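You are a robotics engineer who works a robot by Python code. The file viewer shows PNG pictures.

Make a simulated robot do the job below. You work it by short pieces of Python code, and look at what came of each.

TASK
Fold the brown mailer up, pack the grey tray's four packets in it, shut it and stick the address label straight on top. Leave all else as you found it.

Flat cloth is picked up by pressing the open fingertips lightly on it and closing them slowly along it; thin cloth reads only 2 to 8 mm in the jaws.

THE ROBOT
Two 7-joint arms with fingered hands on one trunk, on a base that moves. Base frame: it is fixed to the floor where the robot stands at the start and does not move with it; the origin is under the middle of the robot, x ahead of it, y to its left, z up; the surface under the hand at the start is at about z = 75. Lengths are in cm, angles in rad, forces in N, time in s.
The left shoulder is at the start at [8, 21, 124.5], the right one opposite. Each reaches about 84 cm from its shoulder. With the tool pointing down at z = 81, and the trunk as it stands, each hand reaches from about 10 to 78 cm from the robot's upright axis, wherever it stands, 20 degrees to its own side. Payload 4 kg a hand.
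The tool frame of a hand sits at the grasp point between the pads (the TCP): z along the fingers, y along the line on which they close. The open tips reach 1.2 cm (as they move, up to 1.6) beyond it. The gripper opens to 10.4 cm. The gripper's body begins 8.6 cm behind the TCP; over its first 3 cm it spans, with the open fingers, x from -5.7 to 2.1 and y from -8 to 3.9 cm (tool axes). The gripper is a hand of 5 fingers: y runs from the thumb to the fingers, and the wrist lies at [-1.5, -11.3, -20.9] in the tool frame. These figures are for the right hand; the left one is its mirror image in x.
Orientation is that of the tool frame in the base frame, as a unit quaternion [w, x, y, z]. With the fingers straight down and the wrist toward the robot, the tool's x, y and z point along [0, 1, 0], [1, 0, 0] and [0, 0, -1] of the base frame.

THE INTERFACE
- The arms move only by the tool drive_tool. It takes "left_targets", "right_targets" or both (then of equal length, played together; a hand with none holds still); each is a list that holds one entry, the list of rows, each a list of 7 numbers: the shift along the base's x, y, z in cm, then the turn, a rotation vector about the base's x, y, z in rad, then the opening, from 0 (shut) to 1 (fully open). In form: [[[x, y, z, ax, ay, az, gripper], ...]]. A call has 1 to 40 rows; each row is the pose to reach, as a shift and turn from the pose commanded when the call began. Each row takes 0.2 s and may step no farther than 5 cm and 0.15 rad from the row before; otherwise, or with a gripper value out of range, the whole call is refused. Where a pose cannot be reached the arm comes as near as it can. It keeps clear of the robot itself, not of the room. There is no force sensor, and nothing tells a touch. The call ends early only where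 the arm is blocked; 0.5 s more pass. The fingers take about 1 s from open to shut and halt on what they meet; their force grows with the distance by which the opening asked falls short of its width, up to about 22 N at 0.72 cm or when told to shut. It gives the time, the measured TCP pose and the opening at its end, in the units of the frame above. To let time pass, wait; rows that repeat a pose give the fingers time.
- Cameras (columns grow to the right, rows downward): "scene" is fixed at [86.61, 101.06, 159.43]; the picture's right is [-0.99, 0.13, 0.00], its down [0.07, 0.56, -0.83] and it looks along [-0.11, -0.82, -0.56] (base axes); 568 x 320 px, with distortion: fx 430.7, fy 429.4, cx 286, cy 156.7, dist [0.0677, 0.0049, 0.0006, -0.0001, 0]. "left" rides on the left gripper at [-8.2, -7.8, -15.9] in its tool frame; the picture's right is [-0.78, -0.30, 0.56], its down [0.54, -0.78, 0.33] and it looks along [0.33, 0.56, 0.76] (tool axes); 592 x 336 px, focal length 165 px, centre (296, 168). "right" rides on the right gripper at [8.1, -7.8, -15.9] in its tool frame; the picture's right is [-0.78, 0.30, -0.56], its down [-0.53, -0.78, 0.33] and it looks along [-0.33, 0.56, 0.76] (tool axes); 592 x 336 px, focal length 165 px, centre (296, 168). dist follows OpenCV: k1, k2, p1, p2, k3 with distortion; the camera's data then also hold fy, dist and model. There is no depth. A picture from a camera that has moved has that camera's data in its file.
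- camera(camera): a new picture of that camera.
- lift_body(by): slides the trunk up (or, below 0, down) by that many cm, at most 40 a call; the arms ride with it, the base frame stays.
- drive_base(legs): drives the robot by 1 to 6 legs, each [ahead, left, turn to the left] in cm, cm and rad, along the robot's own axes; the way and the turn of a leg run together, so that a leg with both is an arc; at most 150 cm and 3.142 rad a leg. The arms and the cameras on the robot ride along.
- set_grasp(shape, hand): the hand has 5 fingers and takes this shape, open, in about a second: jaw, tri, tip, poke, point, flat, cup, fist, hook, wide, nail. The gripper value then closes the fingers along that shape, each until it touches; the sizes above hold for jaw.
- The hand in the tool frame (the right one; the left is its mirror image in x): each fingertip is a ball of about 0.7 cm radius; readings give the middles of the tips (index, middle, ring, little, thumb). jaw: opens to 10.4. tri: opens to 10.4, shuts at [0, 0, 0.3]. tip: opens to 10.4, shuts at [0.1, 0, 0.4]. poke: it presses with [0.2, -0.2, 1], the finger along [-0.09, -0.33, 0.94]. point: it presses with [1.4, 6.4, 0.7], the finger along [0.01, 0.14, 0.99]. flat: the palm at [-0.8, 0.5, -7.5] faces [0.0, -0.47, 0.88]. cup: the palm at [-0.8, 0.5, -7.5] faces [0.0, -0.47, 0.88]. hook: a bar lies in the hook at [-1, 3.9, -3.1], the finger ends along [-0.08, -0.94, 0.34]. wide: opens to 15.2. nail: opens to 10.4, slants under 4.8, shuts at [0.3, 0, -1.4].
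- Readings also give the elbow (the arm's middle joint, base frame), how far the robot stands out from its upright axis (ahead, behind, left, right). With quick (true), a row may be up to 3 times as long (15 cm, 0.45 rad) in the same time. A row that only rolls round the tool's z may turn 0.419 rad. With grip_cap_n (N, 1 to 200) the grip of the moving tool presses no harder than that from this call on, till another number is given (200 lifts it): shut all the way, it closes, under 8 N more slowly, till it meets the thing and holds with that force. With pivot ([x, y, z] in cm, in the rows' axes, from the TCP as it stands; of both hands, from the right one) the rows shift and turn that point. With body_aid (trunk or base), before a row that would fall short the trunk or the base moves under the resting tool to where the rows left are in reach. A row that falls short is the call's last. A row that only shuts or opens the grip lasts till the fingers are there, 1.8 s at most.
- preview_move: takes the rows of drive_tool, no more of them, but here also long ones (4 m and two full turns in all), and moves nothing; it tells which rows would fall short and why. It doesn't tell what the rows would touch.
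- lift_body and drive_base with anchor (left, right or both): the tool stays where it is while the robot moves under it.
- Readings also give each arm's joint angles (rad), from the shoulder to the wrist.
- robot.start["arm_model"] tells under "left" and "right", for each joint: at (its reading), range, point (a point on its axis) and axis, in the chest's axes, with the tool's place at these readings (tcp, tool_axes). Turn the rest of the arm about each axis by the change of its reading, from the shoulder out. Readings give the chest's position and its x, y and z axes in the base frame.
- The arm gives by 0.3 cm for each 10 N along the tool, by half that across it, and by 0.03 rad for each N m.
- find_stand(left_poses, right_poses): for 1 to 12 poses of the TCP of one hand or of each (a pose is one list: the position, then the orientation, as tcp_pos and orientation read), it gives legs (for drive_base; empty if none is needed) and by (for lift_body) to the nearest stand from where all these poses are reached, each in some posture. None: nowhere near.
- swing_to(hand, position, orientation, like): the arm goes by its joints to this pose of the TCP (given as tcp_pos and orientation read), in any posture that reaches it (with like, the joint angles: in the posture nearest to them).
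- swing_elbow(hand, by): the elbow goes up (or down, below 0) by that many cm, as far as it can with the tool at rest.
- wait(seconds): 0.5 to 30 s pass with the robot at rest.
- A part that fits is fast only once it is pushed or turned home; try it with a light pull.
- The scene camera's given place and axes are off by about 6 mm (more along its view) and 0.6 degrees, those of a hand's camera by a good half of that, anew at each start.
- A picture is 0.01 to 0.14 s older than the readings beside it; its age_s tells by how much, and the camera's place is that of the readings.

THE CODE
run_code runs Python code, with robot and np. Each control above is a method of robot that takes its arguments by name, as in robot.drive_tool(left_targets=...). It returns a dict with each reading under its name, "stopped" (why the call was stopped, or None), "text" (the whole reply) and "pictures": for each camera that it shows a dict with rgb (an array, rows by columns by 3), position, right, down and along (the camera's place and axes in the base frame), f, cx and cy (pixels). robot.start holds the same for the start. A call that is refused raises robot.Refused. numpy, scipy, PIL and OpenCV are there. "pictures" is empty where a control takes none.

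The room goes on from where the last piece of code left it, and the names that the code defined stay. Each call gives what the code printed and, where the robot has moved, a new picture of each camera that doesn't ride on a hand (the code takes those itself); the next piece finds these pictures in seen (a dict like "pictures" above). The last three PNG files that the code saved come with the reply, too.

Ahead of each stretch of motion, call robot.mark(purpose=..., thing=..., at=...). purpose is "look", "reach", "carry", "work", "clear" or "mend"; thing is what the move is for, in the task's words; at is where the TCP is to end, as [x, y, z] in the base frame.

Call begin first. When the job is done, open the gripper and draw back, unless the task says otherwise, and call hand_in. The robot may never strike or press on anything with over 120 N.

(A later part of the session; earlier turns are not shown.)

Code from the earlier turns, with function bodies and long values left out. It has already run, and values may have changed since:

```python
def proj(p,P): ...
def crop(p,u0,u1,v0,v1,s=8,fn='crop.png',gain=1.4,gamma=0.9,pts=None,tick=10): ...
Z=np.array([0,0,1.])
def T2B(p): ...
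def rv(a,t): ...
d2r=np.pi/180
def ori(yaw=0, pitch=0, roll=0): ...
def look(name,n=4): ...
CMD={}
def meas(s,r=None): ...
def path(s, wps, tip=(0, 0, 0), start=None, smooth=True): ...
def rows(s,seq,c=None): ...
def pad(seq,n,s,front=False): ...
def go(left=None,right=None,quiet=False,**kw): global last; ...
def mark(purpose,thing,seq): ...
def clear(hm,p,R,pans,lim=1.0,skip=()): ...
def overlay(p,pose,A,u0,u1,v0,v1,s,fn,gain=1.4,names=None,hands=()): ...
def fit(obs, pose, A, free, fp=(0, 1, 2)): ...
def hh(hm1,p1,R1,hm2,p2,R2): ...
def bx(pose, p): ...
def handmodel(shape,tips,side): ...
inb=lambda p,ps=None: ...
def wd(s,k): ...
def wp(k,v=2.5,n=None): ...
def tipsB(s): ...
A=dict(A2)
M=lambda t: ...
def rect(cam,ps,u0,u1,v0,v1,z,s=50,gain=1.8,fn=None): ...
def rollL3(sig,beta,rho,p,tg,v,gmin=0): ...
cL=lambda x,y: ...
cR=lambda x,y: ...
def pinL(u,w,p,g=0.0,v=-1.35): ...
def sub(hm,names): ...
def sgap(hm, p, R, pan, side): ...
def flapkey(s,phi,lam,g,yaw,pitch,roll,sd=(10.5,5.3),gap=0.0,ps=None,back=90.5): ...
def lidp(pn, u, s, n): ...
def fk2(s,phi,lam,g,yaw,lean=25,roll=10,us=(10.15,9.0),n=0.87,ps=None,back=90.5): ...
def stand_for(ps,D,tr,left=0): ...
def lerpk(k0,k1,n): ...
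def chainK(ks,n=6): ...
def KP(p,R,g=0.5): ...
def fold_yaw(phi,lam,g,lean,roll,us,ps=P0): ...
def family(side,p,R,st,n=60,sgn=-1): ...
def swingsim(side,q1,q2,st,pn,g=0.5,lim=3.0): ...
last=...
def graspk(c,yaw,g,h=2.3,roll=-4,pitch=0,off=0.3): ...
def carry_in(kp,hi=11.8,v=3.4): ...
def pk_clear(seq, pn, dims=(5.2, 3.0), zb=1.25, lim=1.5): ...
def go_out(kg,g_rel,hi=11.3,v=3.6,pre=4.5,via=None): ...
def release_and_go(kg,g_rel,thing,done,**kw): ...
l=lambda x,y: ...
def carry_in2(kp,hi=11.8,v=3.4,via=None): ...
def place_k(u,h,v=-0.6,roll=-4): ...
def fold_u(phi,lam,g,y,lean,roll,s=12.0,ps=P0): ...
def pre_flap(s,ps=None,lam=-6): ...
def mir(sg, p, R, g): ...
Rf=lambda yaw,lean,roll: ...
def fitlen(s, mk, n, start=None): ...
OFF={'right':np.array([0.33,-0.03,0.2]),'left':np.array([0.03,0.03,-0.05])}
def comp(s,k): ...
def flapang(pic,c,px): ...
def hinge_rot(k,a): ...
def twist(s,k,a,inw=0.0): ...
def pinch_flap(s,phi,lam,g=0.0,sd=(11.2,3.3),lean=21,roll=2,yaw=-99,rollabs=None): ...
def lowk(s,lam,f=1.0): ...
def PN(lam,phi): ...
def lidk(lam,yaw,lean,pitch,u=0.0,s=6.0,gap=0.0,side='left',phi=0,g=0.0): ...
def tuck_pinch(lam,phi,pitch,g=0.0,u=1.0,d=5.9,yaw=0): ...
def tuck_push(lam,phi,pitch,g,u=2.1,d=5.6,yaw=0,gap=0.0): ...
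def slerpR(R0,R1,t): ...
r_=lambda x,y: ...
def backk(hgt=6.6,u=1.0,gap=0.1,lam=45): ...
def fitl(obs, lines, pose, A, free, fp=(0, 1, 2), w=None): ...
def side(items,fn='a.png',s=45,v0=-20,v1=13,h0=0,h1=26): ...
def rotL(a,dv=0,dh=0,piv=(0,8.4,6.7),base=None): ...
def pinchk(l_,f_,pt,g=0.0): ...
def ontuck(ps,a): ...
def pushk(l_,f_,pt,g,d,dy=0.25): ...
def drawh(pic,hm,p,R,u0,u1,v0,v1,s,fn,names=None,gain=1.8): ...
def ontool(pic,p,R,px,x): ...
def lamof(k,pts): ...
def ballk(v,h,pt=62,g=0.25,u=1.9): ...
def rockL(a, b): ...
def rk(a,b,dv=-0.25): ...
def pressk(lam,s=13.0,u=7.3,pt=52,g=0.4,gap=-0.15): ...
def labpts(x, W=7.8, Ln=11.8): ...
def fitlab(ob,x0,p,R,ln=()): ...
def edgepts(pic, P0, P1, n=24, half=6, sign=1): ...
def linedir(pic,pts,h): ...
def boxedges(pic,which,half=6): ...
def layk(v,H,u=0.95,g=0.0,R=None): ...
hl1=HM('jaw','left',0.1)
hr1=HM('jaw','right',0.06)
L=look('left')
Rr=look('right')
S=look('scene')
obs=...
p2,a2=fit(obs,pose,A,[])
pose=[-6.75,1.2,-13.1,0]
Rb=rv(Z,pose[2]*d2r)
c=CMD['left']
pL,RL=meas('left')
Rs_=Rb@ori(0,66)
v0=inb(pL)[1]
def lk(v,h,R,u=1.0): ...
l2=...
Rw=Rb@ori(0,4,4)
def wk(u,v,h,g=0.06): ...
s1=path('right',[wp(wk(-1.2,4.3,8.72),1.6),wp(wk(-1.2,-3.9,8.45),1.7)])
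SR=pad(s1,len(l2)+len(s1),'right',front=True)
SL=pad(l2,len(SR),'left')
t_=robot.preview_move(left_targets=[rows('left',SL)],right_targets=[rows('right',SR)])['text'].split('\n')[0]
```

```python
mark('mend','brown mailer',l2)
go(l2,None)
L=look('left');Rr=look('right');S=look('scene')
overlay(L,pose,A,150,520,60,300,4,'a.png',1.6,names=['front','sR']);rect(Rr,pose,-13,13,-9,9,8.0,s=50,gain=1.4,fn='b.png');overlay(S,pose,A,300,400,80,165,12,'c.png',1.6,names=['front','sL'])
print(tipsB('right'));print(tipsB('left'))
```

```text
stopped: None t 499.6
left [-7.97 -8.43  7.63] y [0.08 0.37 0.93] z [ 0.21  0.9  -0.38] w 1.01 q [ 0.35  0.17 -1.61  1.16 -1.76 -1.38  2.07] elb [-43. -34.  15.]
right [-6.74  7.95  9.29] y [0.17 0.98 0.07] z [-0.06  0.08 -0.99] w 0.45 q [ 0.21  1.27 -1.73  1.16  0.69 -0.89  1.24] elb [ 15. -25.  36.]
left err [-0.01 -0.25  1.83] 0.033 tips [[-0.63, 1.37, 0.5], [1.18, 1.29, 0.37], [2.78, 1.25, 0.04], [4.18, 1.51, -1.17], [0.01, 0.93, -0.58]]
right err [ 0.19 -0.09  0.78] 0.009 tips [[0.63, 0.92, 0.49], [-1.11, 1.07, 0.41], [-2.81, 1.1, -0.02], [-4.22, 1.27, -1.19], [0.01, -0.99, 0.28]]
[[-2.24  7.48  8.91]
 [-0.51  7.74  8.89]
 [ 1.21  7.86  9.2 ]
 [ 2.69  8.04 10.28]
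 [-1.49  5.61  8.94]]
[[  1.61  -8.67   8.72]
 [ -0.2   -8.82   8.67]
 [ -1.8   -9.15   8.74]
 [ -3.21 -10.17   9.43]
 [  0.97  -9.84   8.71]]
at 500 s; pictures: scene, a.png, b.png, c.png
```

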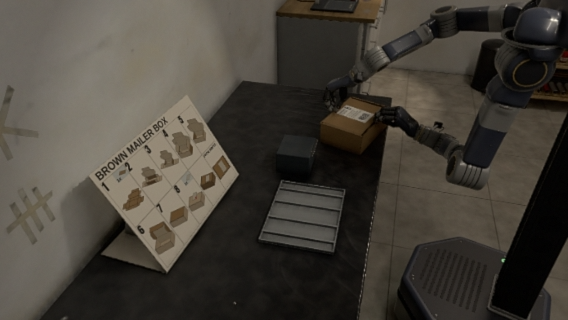

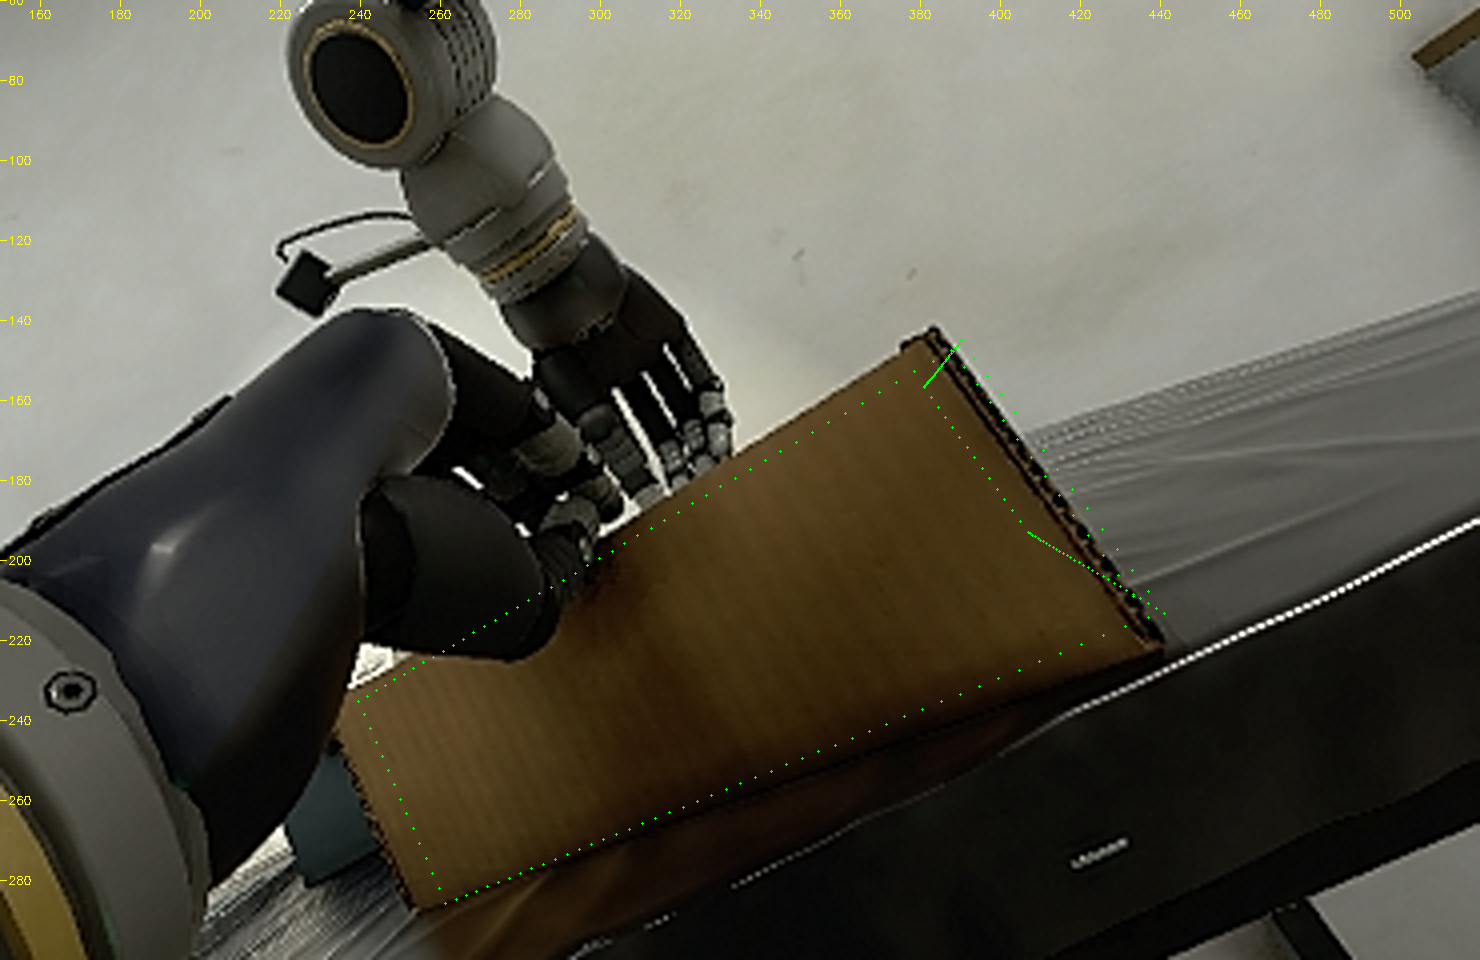

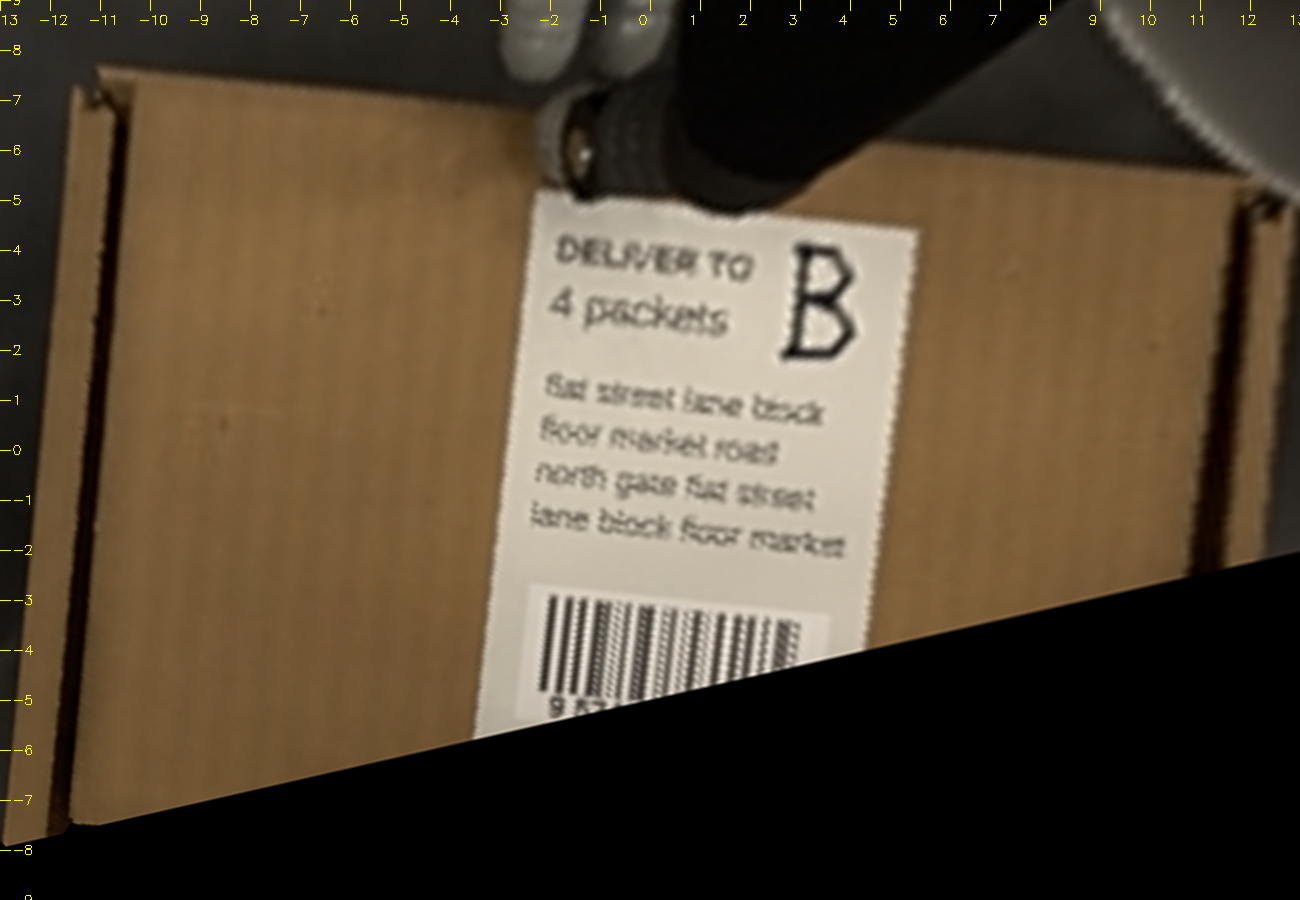

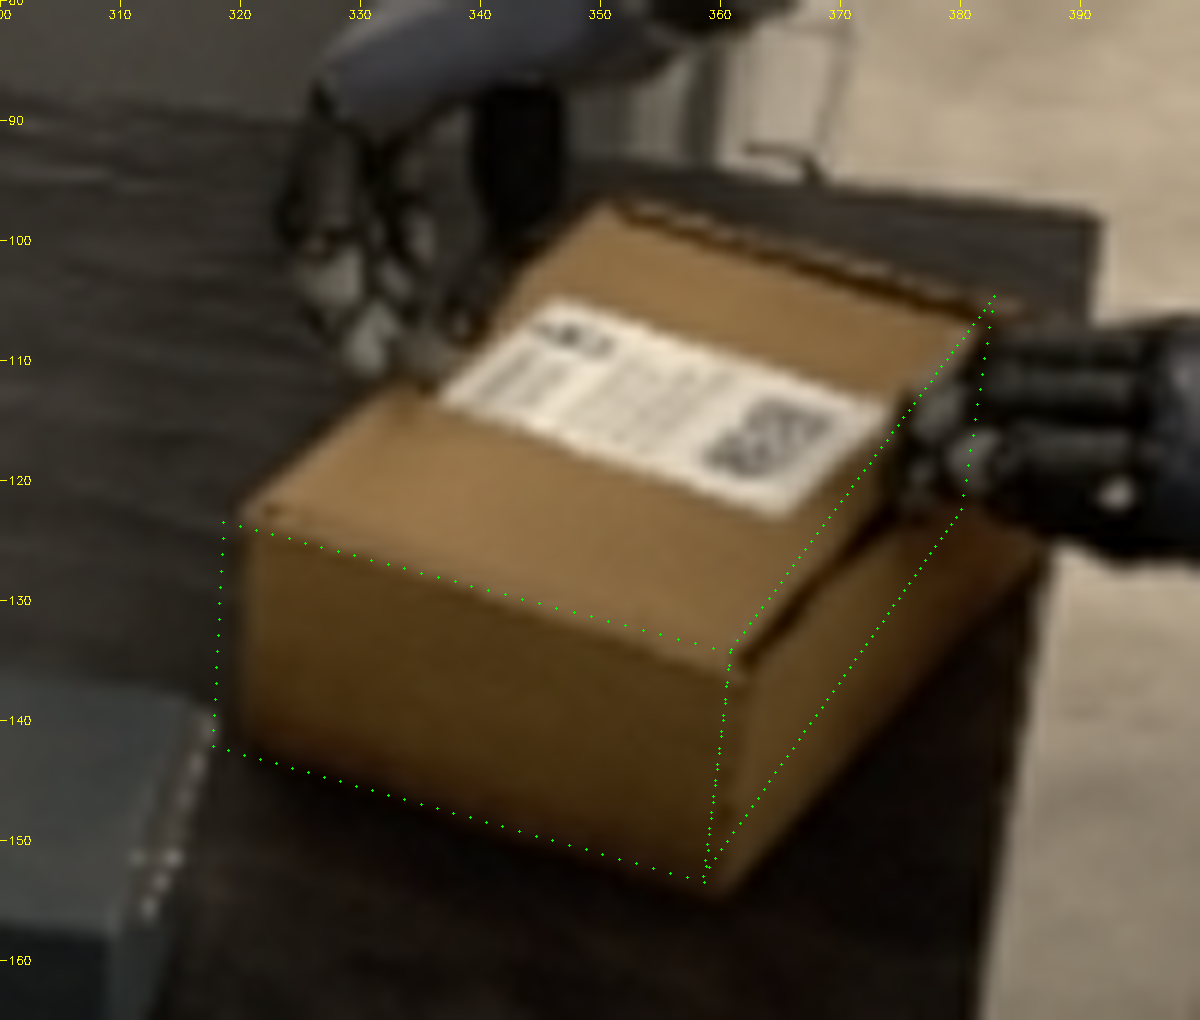

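```python
print(last['text'])
crop(L,250,340,150,240,s=14,fn='a.png',gain=2.5,gamma=0.6)
crop(S,350,450,90,160,s=14,fn='b.png',gain=2.5,gamma=0.7)
crop(Rr,0,592,0,336,s=2,fn='c.png',gain=1.5)
```

```text
clock: 499.6
left_tcp_pos: [36.54, -27.0, 82.63]
left_orientation: [0.498, 0.737, 0.382, 0.251]
left_gripper_width: 1.01
left_shape: jaw
left_fingertips: [[-0.63, 1.37, 0.5], [1.18, 1.29, 0.37], [2.78, 1.25, 0.04], [4.18, 1.51, -1.17], [0.01, 0.93, -0.58]]
left_joint angles: [0.346, 0.173, -1.614, 1.159, -1.758, -1.381, 2.073]
left_elbow: [26.6, 15.08, 90.24]
right_tcp_pos: [51.18, -34.44, 84.29]
right_orientation: [0.016, 0.874, 0.484, 0.048]
right_gripper_width: 0.45
right_shape: jaw
right_fingertips: [[0.63, 0.92, 0.49], [-1.11, 1.07, 0.41], [-2.81, 1.1, -0.02], [-4.22, 1.27, -1.19], [0.01, -0.99, 0.28]]
right_joint angles: [0.206, 1.274, -1.733, 1.155, 0.691, -0.888, 1.239]
right_elbow: [12.15, -41.53, 111.39]
left joints allow a turn about the tool's z of: [5.585, -1.222]
trunk travel left (down, up): [-57.3, 26.7]
robot x, y, heading: [1.64, 3.03, -0.665]
stands out: [67.0, 27.0, 31.8, 35.6]
chest position: [1.42, 3.23, 119.74]
chest axes: [[0.7876, -0.6161, 0.0032], [0.6161, 0.7876, -0.0001], [-0.0024, 0.0021, 1.0]]
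at 500 s; pictures: a.png, b.png, c.png
```

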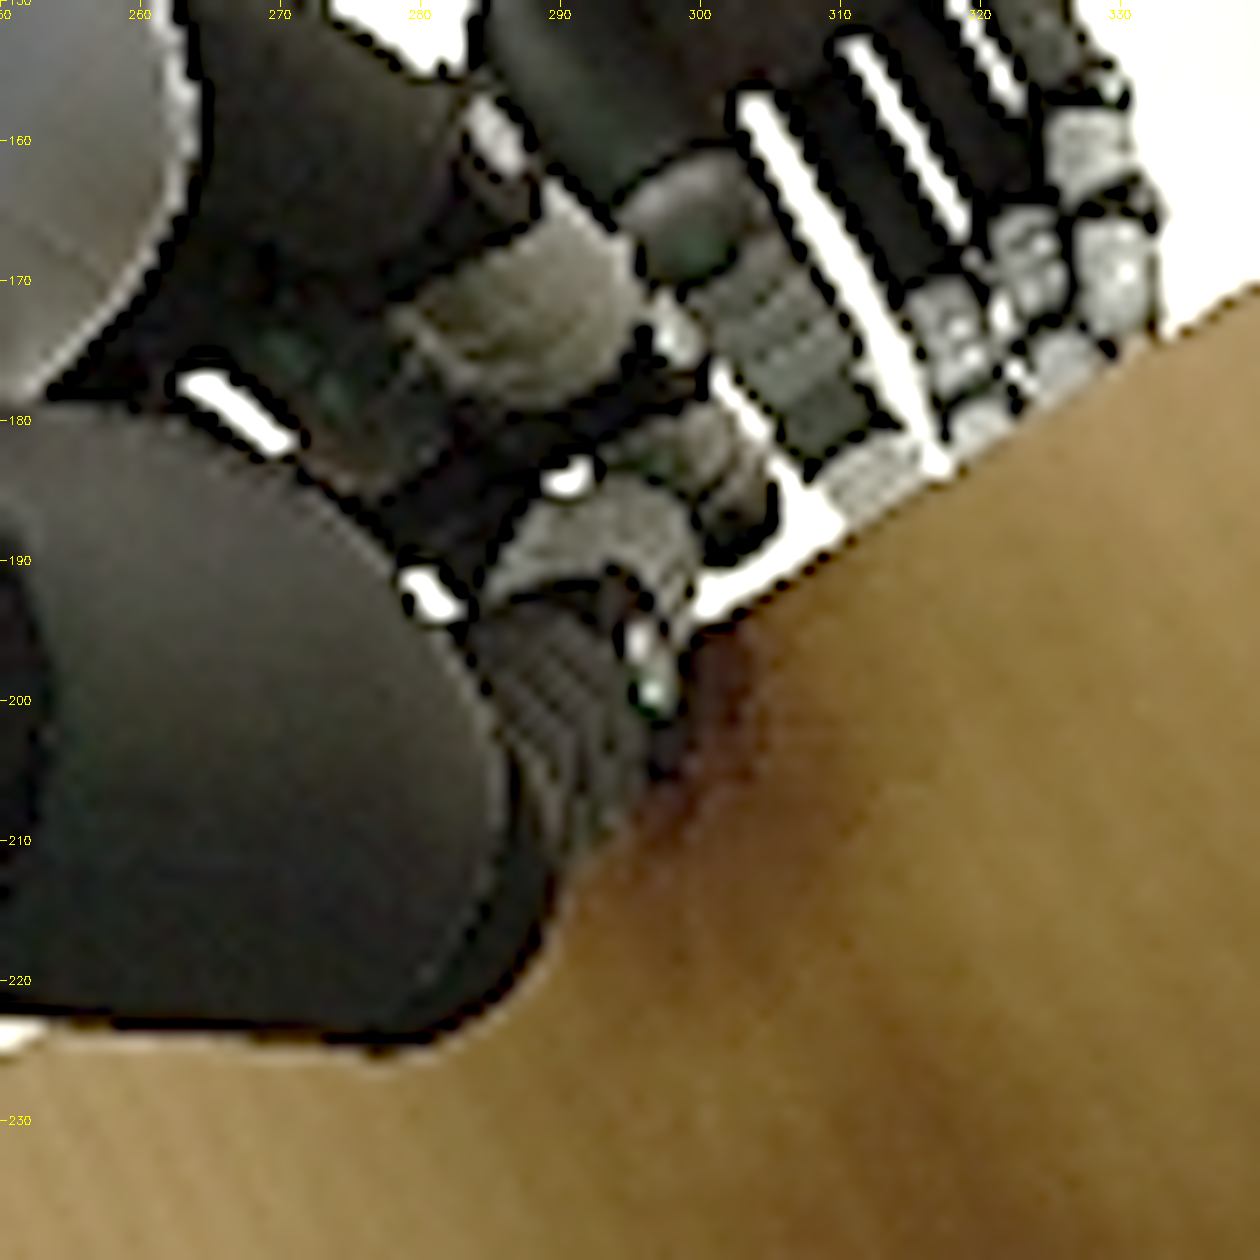

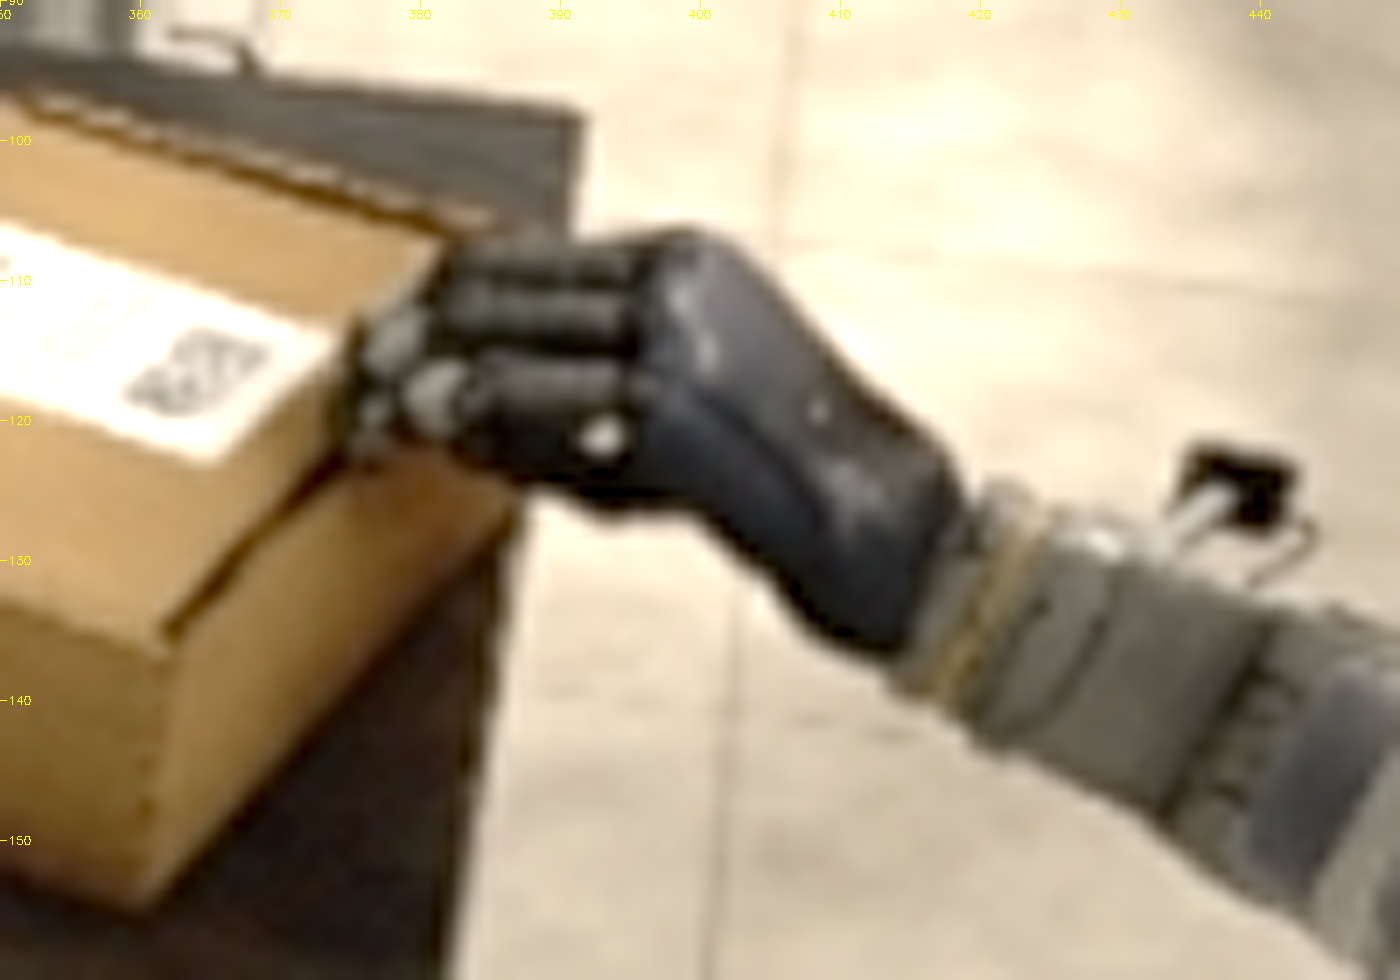

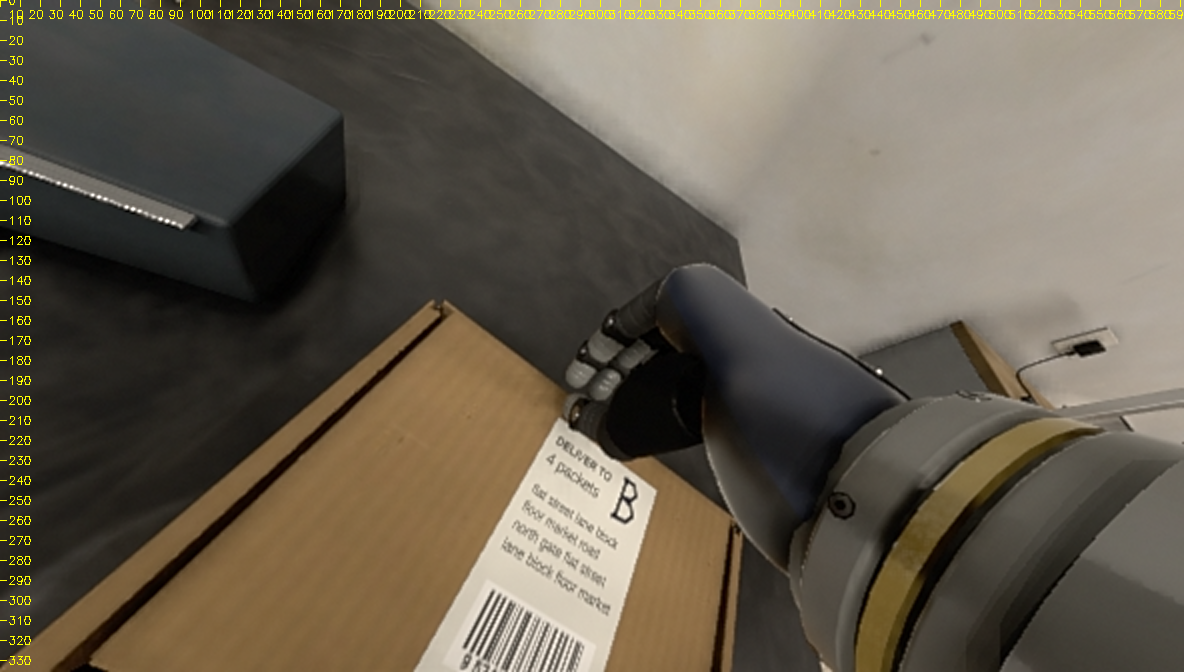

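```python
c=CMD['left'];cr=CMD['right']
sl=path('left',[(c[0]+[0,-0.1,2.4],None,0.1,1.2),(c[0]+[0,-0.2,7.2],None,0.1,1.4)])
sr=fitlen('right',path('right',[(cr[0]+[0,0,1.2],None,0.06,1.2),(cr[0]+Rb@[0.5,0.5,5.5],None,0.06,1.2)]),len(sl))
t_=robot.preview_move(left_targets=[rows('left',sl)],right_targets=[rows('right',sr)])['text'].split('\n')[0];print(len(sl),t_)
if t_.startswith('every'):
    mark('mend','brown mailer',sl)
    go(sl,sr)
    L=look('left');Rr=look('right');S=look('scene')
    crop(L,150,520,100,336,s=4,fn='a.png',gain=1.6);rect(Rr,pose,-14,14,-12,9,8.0,s=48,gain=1.4,fn='b.png');crop(S,300,410,70,170,s=11,fn='c.png',gain=1.6)
```

```text
6 every row is in reach
stopped: None t 501.4
left [-8.06 -8.38 12.98] y [0.09 0.4  0.91] z [ 0.21  0.89 -0.41] w 1.33 q [ 0.65  0.21 -1.91  1.44 -1.66 -1.32  1.84] elb [-45. -33.  15.]
right [-5.98  8.66 14.31] y [0.17 0.98 0.07] z [-0.06  0.08 -1.  ] w 0.69 q [ 0.24  1.38 -1.68  1.23  0.79 -0.97  1.18] elb [ 16. -25.  39.]
left err [-0.1   0.   -0.02] 0.003 tips [[-0.66, 1.15, 0.4], [1.14, 1.19, 0.43], [2.78, 1.25, 0.04], [4.18, 1.51, -1.17], [0.04, -1.74, 0.45]]
right err [0.35 0.25 0.3 ] 0.008 tips [[0.63, 0.92, 0.49], [-1.11, 1.07, 0.41], [-2.81, 1.1, -0.02], [-4.22, 1.27, -1.19], [0.05, -1.12, 0.28]]
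at 501 s; pictures: scene, a.png, b.png, c.png
```

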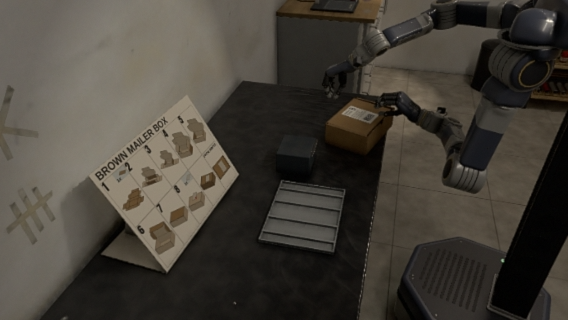

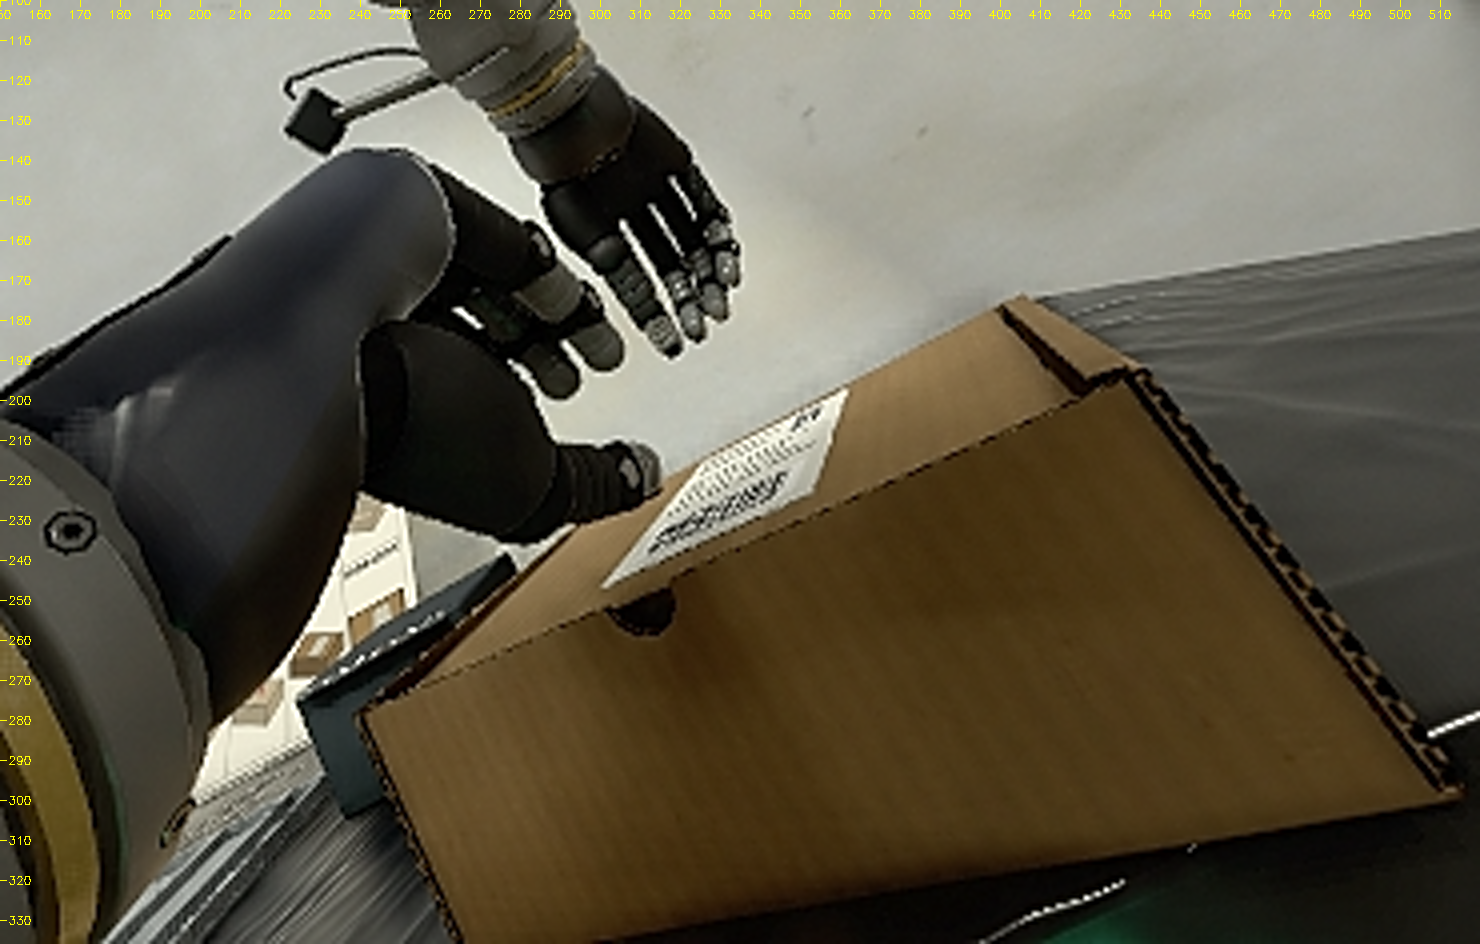

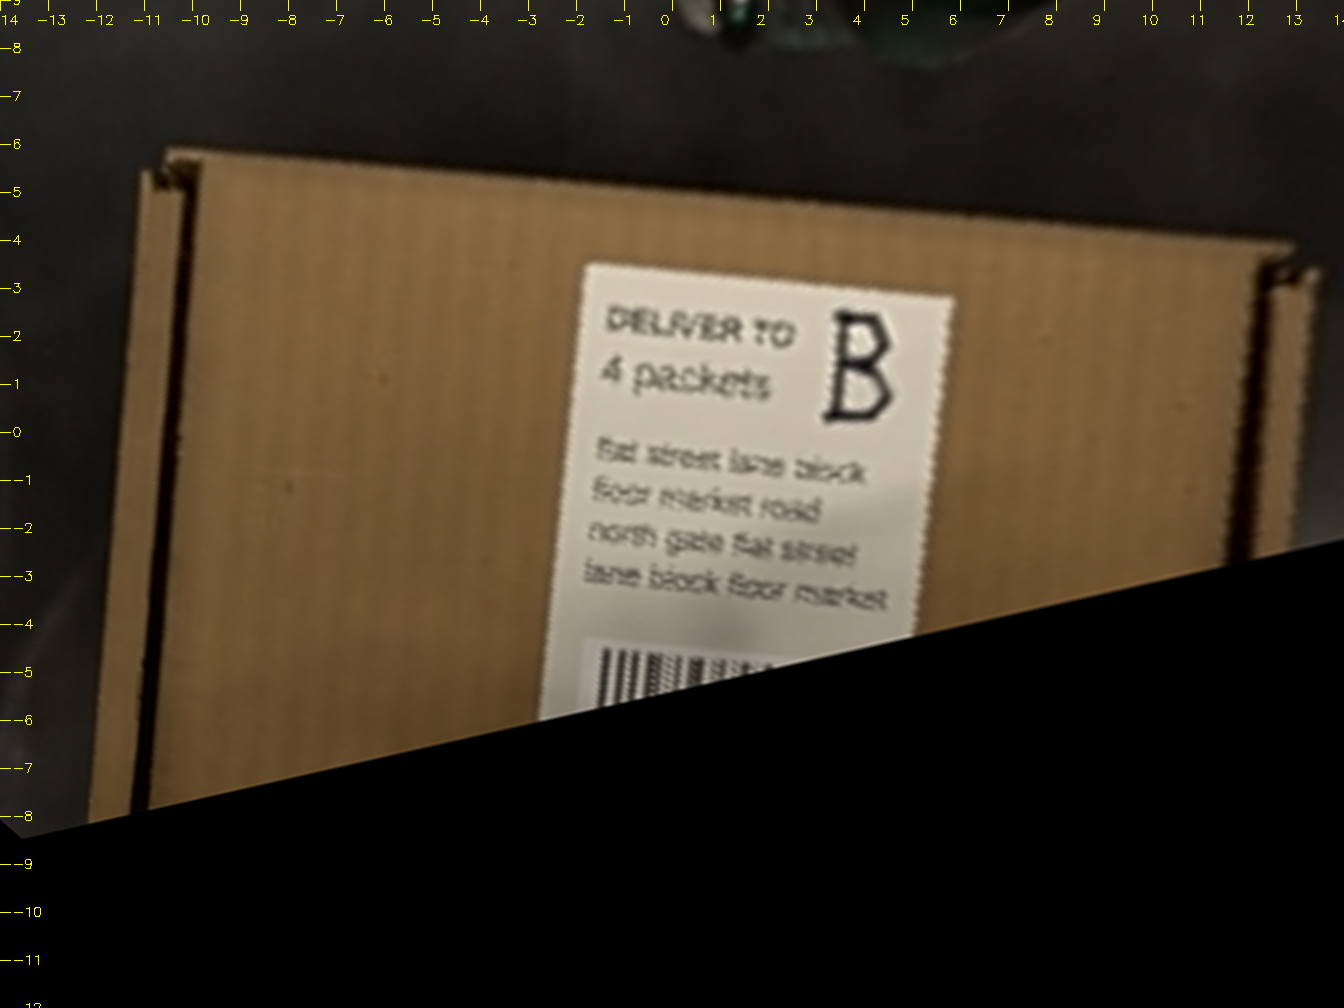

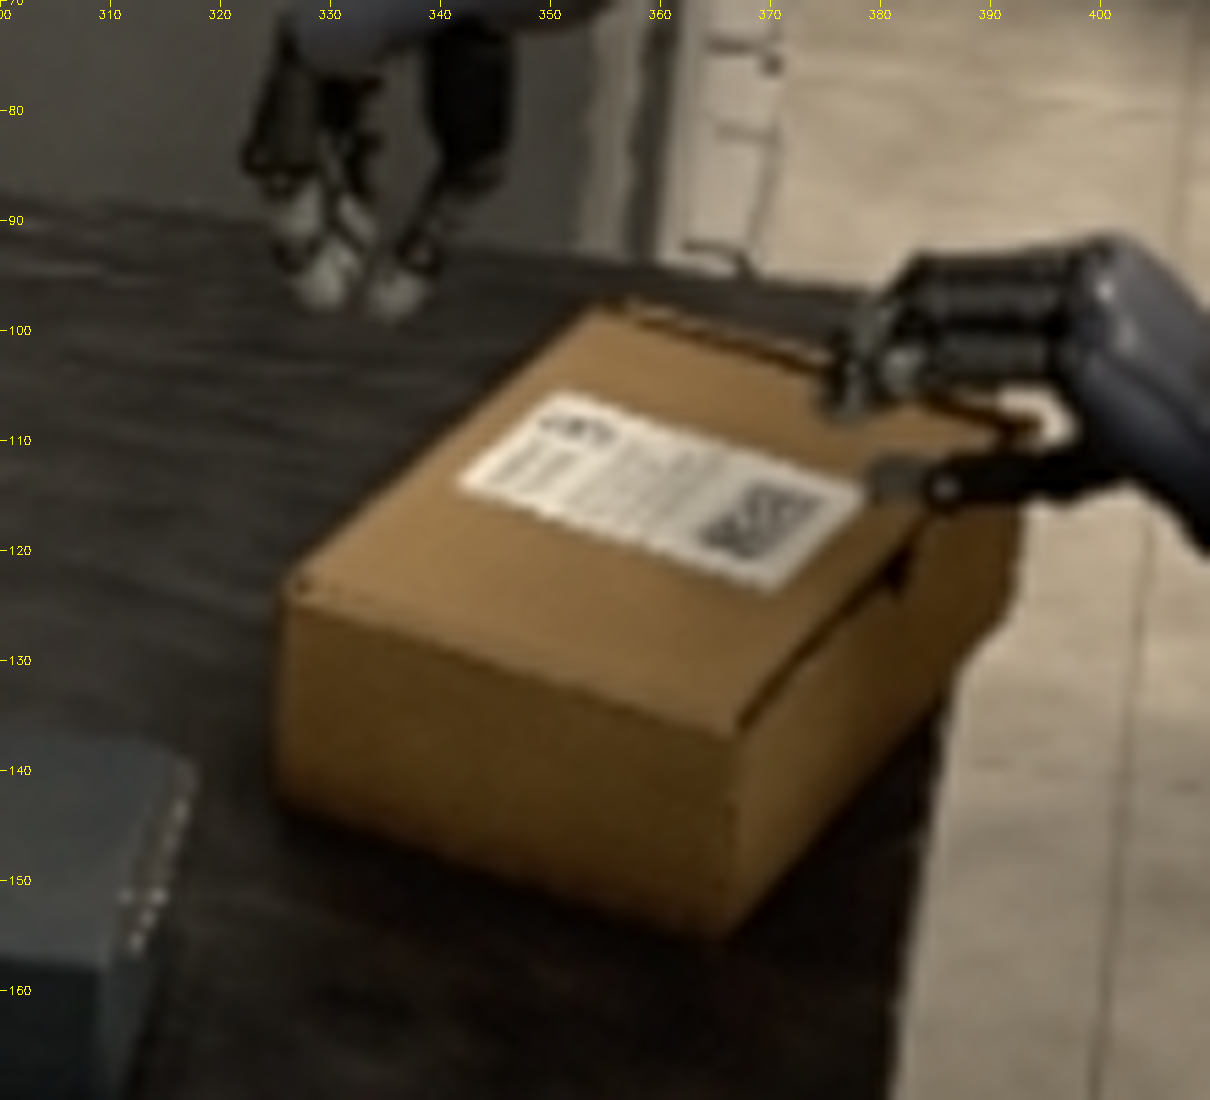

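```python
pb=lambda u,v,h: tuple(proj(Rr,T2B(bx(pose,(u,v,h)))))
obs=[(Rr,'sL',(-19.8,7.75),pb(-11.1,5.45,8)),(Rr,'sR',(19.8,7.75),pb(13.45,3.4,8)),(Rr,'back',(-11.8,15.33),pb(-10.55,5.9,8)),(Rr,'back',(11.8,15.33),pb(13.0,3.95,8)),(L,'sR',(19.8,-7.75),(437,192.5)),(L,'sL',(-19.8,-7.75),(239,278.5)),(L,'base',(12.2,-7.7),(516,299)),(S,'base',(-12.2,-7.7),(365.5,155.3)),(S,'sL',(-19.8,-7.75),(367,137))]
p2,a2=fit(obs,pose,A,['back'])
pose=list(p2);Rb=rv(Z,pose[2]*d2r);A['back']=a2['back']
print([bx(pose,(u,v,0))[:2].round(1) for u,v in((12.25,-7.8),(-12.25,-7.8))])
OFF['left']=np.array([0.0,-0.05,0.0]);OFF['right']=np.array([0.25,0.05,0.25])
c=CMD['left'];pL,RL=meas('left');print(inb(pL).round(2))
Rs_=Rb@ori(1.5,66)
def lk(v,h,R,u=0.9): return comp('left',[bx(pose,(u,v,h)),R,0.1])
l2=path('left',[wp(lk(-10.5,13.0,slerpR(c[1],Rs_,0.7)),2.2),wp(lk(-12.0,10.5,Rs_),2.0),wp(lk(-11.7,6.5,Rs_),2.2),wp(lk(-10.6,5.0,Rs_),1.4)])
PUSH=4.6
poseT=[*(bx(pose,(0,PUSH,0))[:2]),pose[2],0]
Rr_=Rb@ori(0,-8,3)
hrs=handmodel('jaw',np.array(last['right_fingertips']),'right')
kBs=comp('right',[bx(poseT,(-0.3,9.65,7.05)),Rr_,0.06])
print('tips',[(inb(kBs[0]+OFF['right']+Rr_@np.array(t))-[0,PUSH,0]).round(2) for t in last['right_fingertips']],'wd',wd('right',kBs))
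r2=fitlen('right',path('right',[(kBs[0]+[0,0,3.5],slerpR(CMD['right'][1],Rr_,0.7),0.06,2),wp(kBs,1.5)]),len(l2))
for i,(k,kl) in enumerate(zip(r2,l2)): print(i,inb(k[0]+OFF['right']).round(1),clear(hrs,k[0]+OFF['right'],k[1],PN(90,90),2),inb(kl[0]+OFF['left']).round(1),clear(hl1,kl[0]+OFF['left'],kl[1],PN(90,90),2.0))
t_=robot.preview_move(left_targets=[rows('left',l2)],right_targets=[rows('right',r2)])['text'].split('\n')[0];print(t_)
```

```text
pose [ -7.14  -1.98 -18.03   0.  ] {'back': np.float64(85.8)} res [ 1.1 -0.1 -2.6 -1.9 -1.  -0.7 -1.7 -0.5  0.2  3.8  3.2  1.6  2.1 -0.3
 -1.5  0.4 -0.3 -0.4]
[array([  2.1, -13.2]), array([-21.2,  -5.6])]
[ 1.11 -6.37 12.98]
tips [array([-0.96, 10.49,  6.47]), array([ 0.78, 10.65,  6.44]), array([ 2.5 , 10.74,  6.77]), array([ 3.97, 11.07,  7.83]), array([-0.36,  8.5 ,  6.93])] wd 54.90965491237263
0 [-1.5 11.8 13.4] [] [ 1.  -8.8 13. ] []
1 [-0.9 13.  12.4] [] [  0.9 -10.5  13. ] []
2 [-0.5 13.9 11.4] [] [  0.9 -11.7  11.7] []
3 [-0.3 14.2 10.4] [] [  0.9 -12.    9.7] []
4 [-0.3 14.2  9.3] [] [  0.9 -11.8   7.5] []
5 [-0.3 14.2  8.2] [] [  0.9 -11.5   5.9] []
6 [-0.3 14.2  7. ] [] [  0.9 -10.6   5. ] ['front-index 1.3']
every row is in reach
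at 501 s; pictures: scene
```

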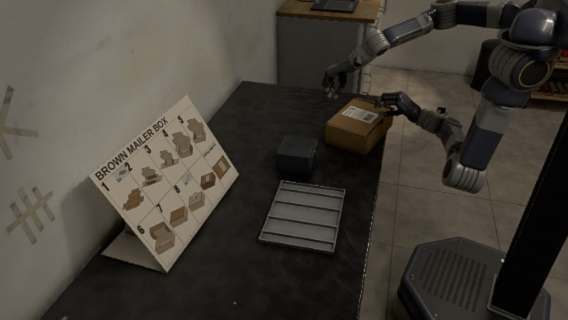

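```python
mark('mend','brown mailer',l2)
go(l2,r2)
L=look('left');Rr=look('right');S=look('scene')
overlay(L,pose,A,150,520,60,300,4,'a.png',1.6,names=['front','sR']);rect(Rr,pose,-14,14,-9,14,8.0,s=45,gain=1.4,fn='b.png');overlay(S,pose,A,300,420,70,170,11,'c.png',1.6,names=['front','sL','lid'])
print(tipsB('right'));print(tipsB('left'))
```

```text
stopped: None t 503.9
left [ -9.74 -12.23   5.01] y [0.12 0.39 0.91] z [ 0.26  0.88 -0.41] w 1.33 q [ 0.69  0.22 -2.15  1.19 -1.66 -1.5   2.1 ] elb [-45. -32.  16.]
right [-3.02 11.75  7.08] y [ 0.3   0.94 -0.13] z [-0.09 -0.11 -0.99] w 0.69 q [ 0.04  1.28 -1.61  0.7   1.03 -0.94  0.92] elb [ 10. -23.  36.]
left err [-0.18  0.06  0.01] 0.001 tips [[-0.64, 1.36, 0.35], [1.14, 1.19, 0.43], [2.78, 1.25, 0.04], [4.18, 1.51, -1.17], [0.02, -1.26, 0.31]]
right err [0.24 0.14 0.28] 0.007 tips [[0.63, 0.92, 0.49], [-1.11, 1.07, 0.41], [-2.81, 1.1, -0.02], [-4.22, 1.27, -1.19], [0.05, -1.12, 0.28]]
[[-0.99 15.18  6.51]
 [ 0.75 15.33  6.47]
 [ 2.47 15.41  6.8 ]
 [ 3.94 15.73  7.87]
 [-0.4  13.18  6.96]]
[[  1.31  -9.66   6.11]
 [ -0.47  -9.71   5.92]
 [ -2.1  -10.08   6.14]
 [ -3.47 -11.12   6.87]
 [  0.68 -10.78   3.73]]
at 504 s; pictures: scene, a.png, b.png, c.png
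```

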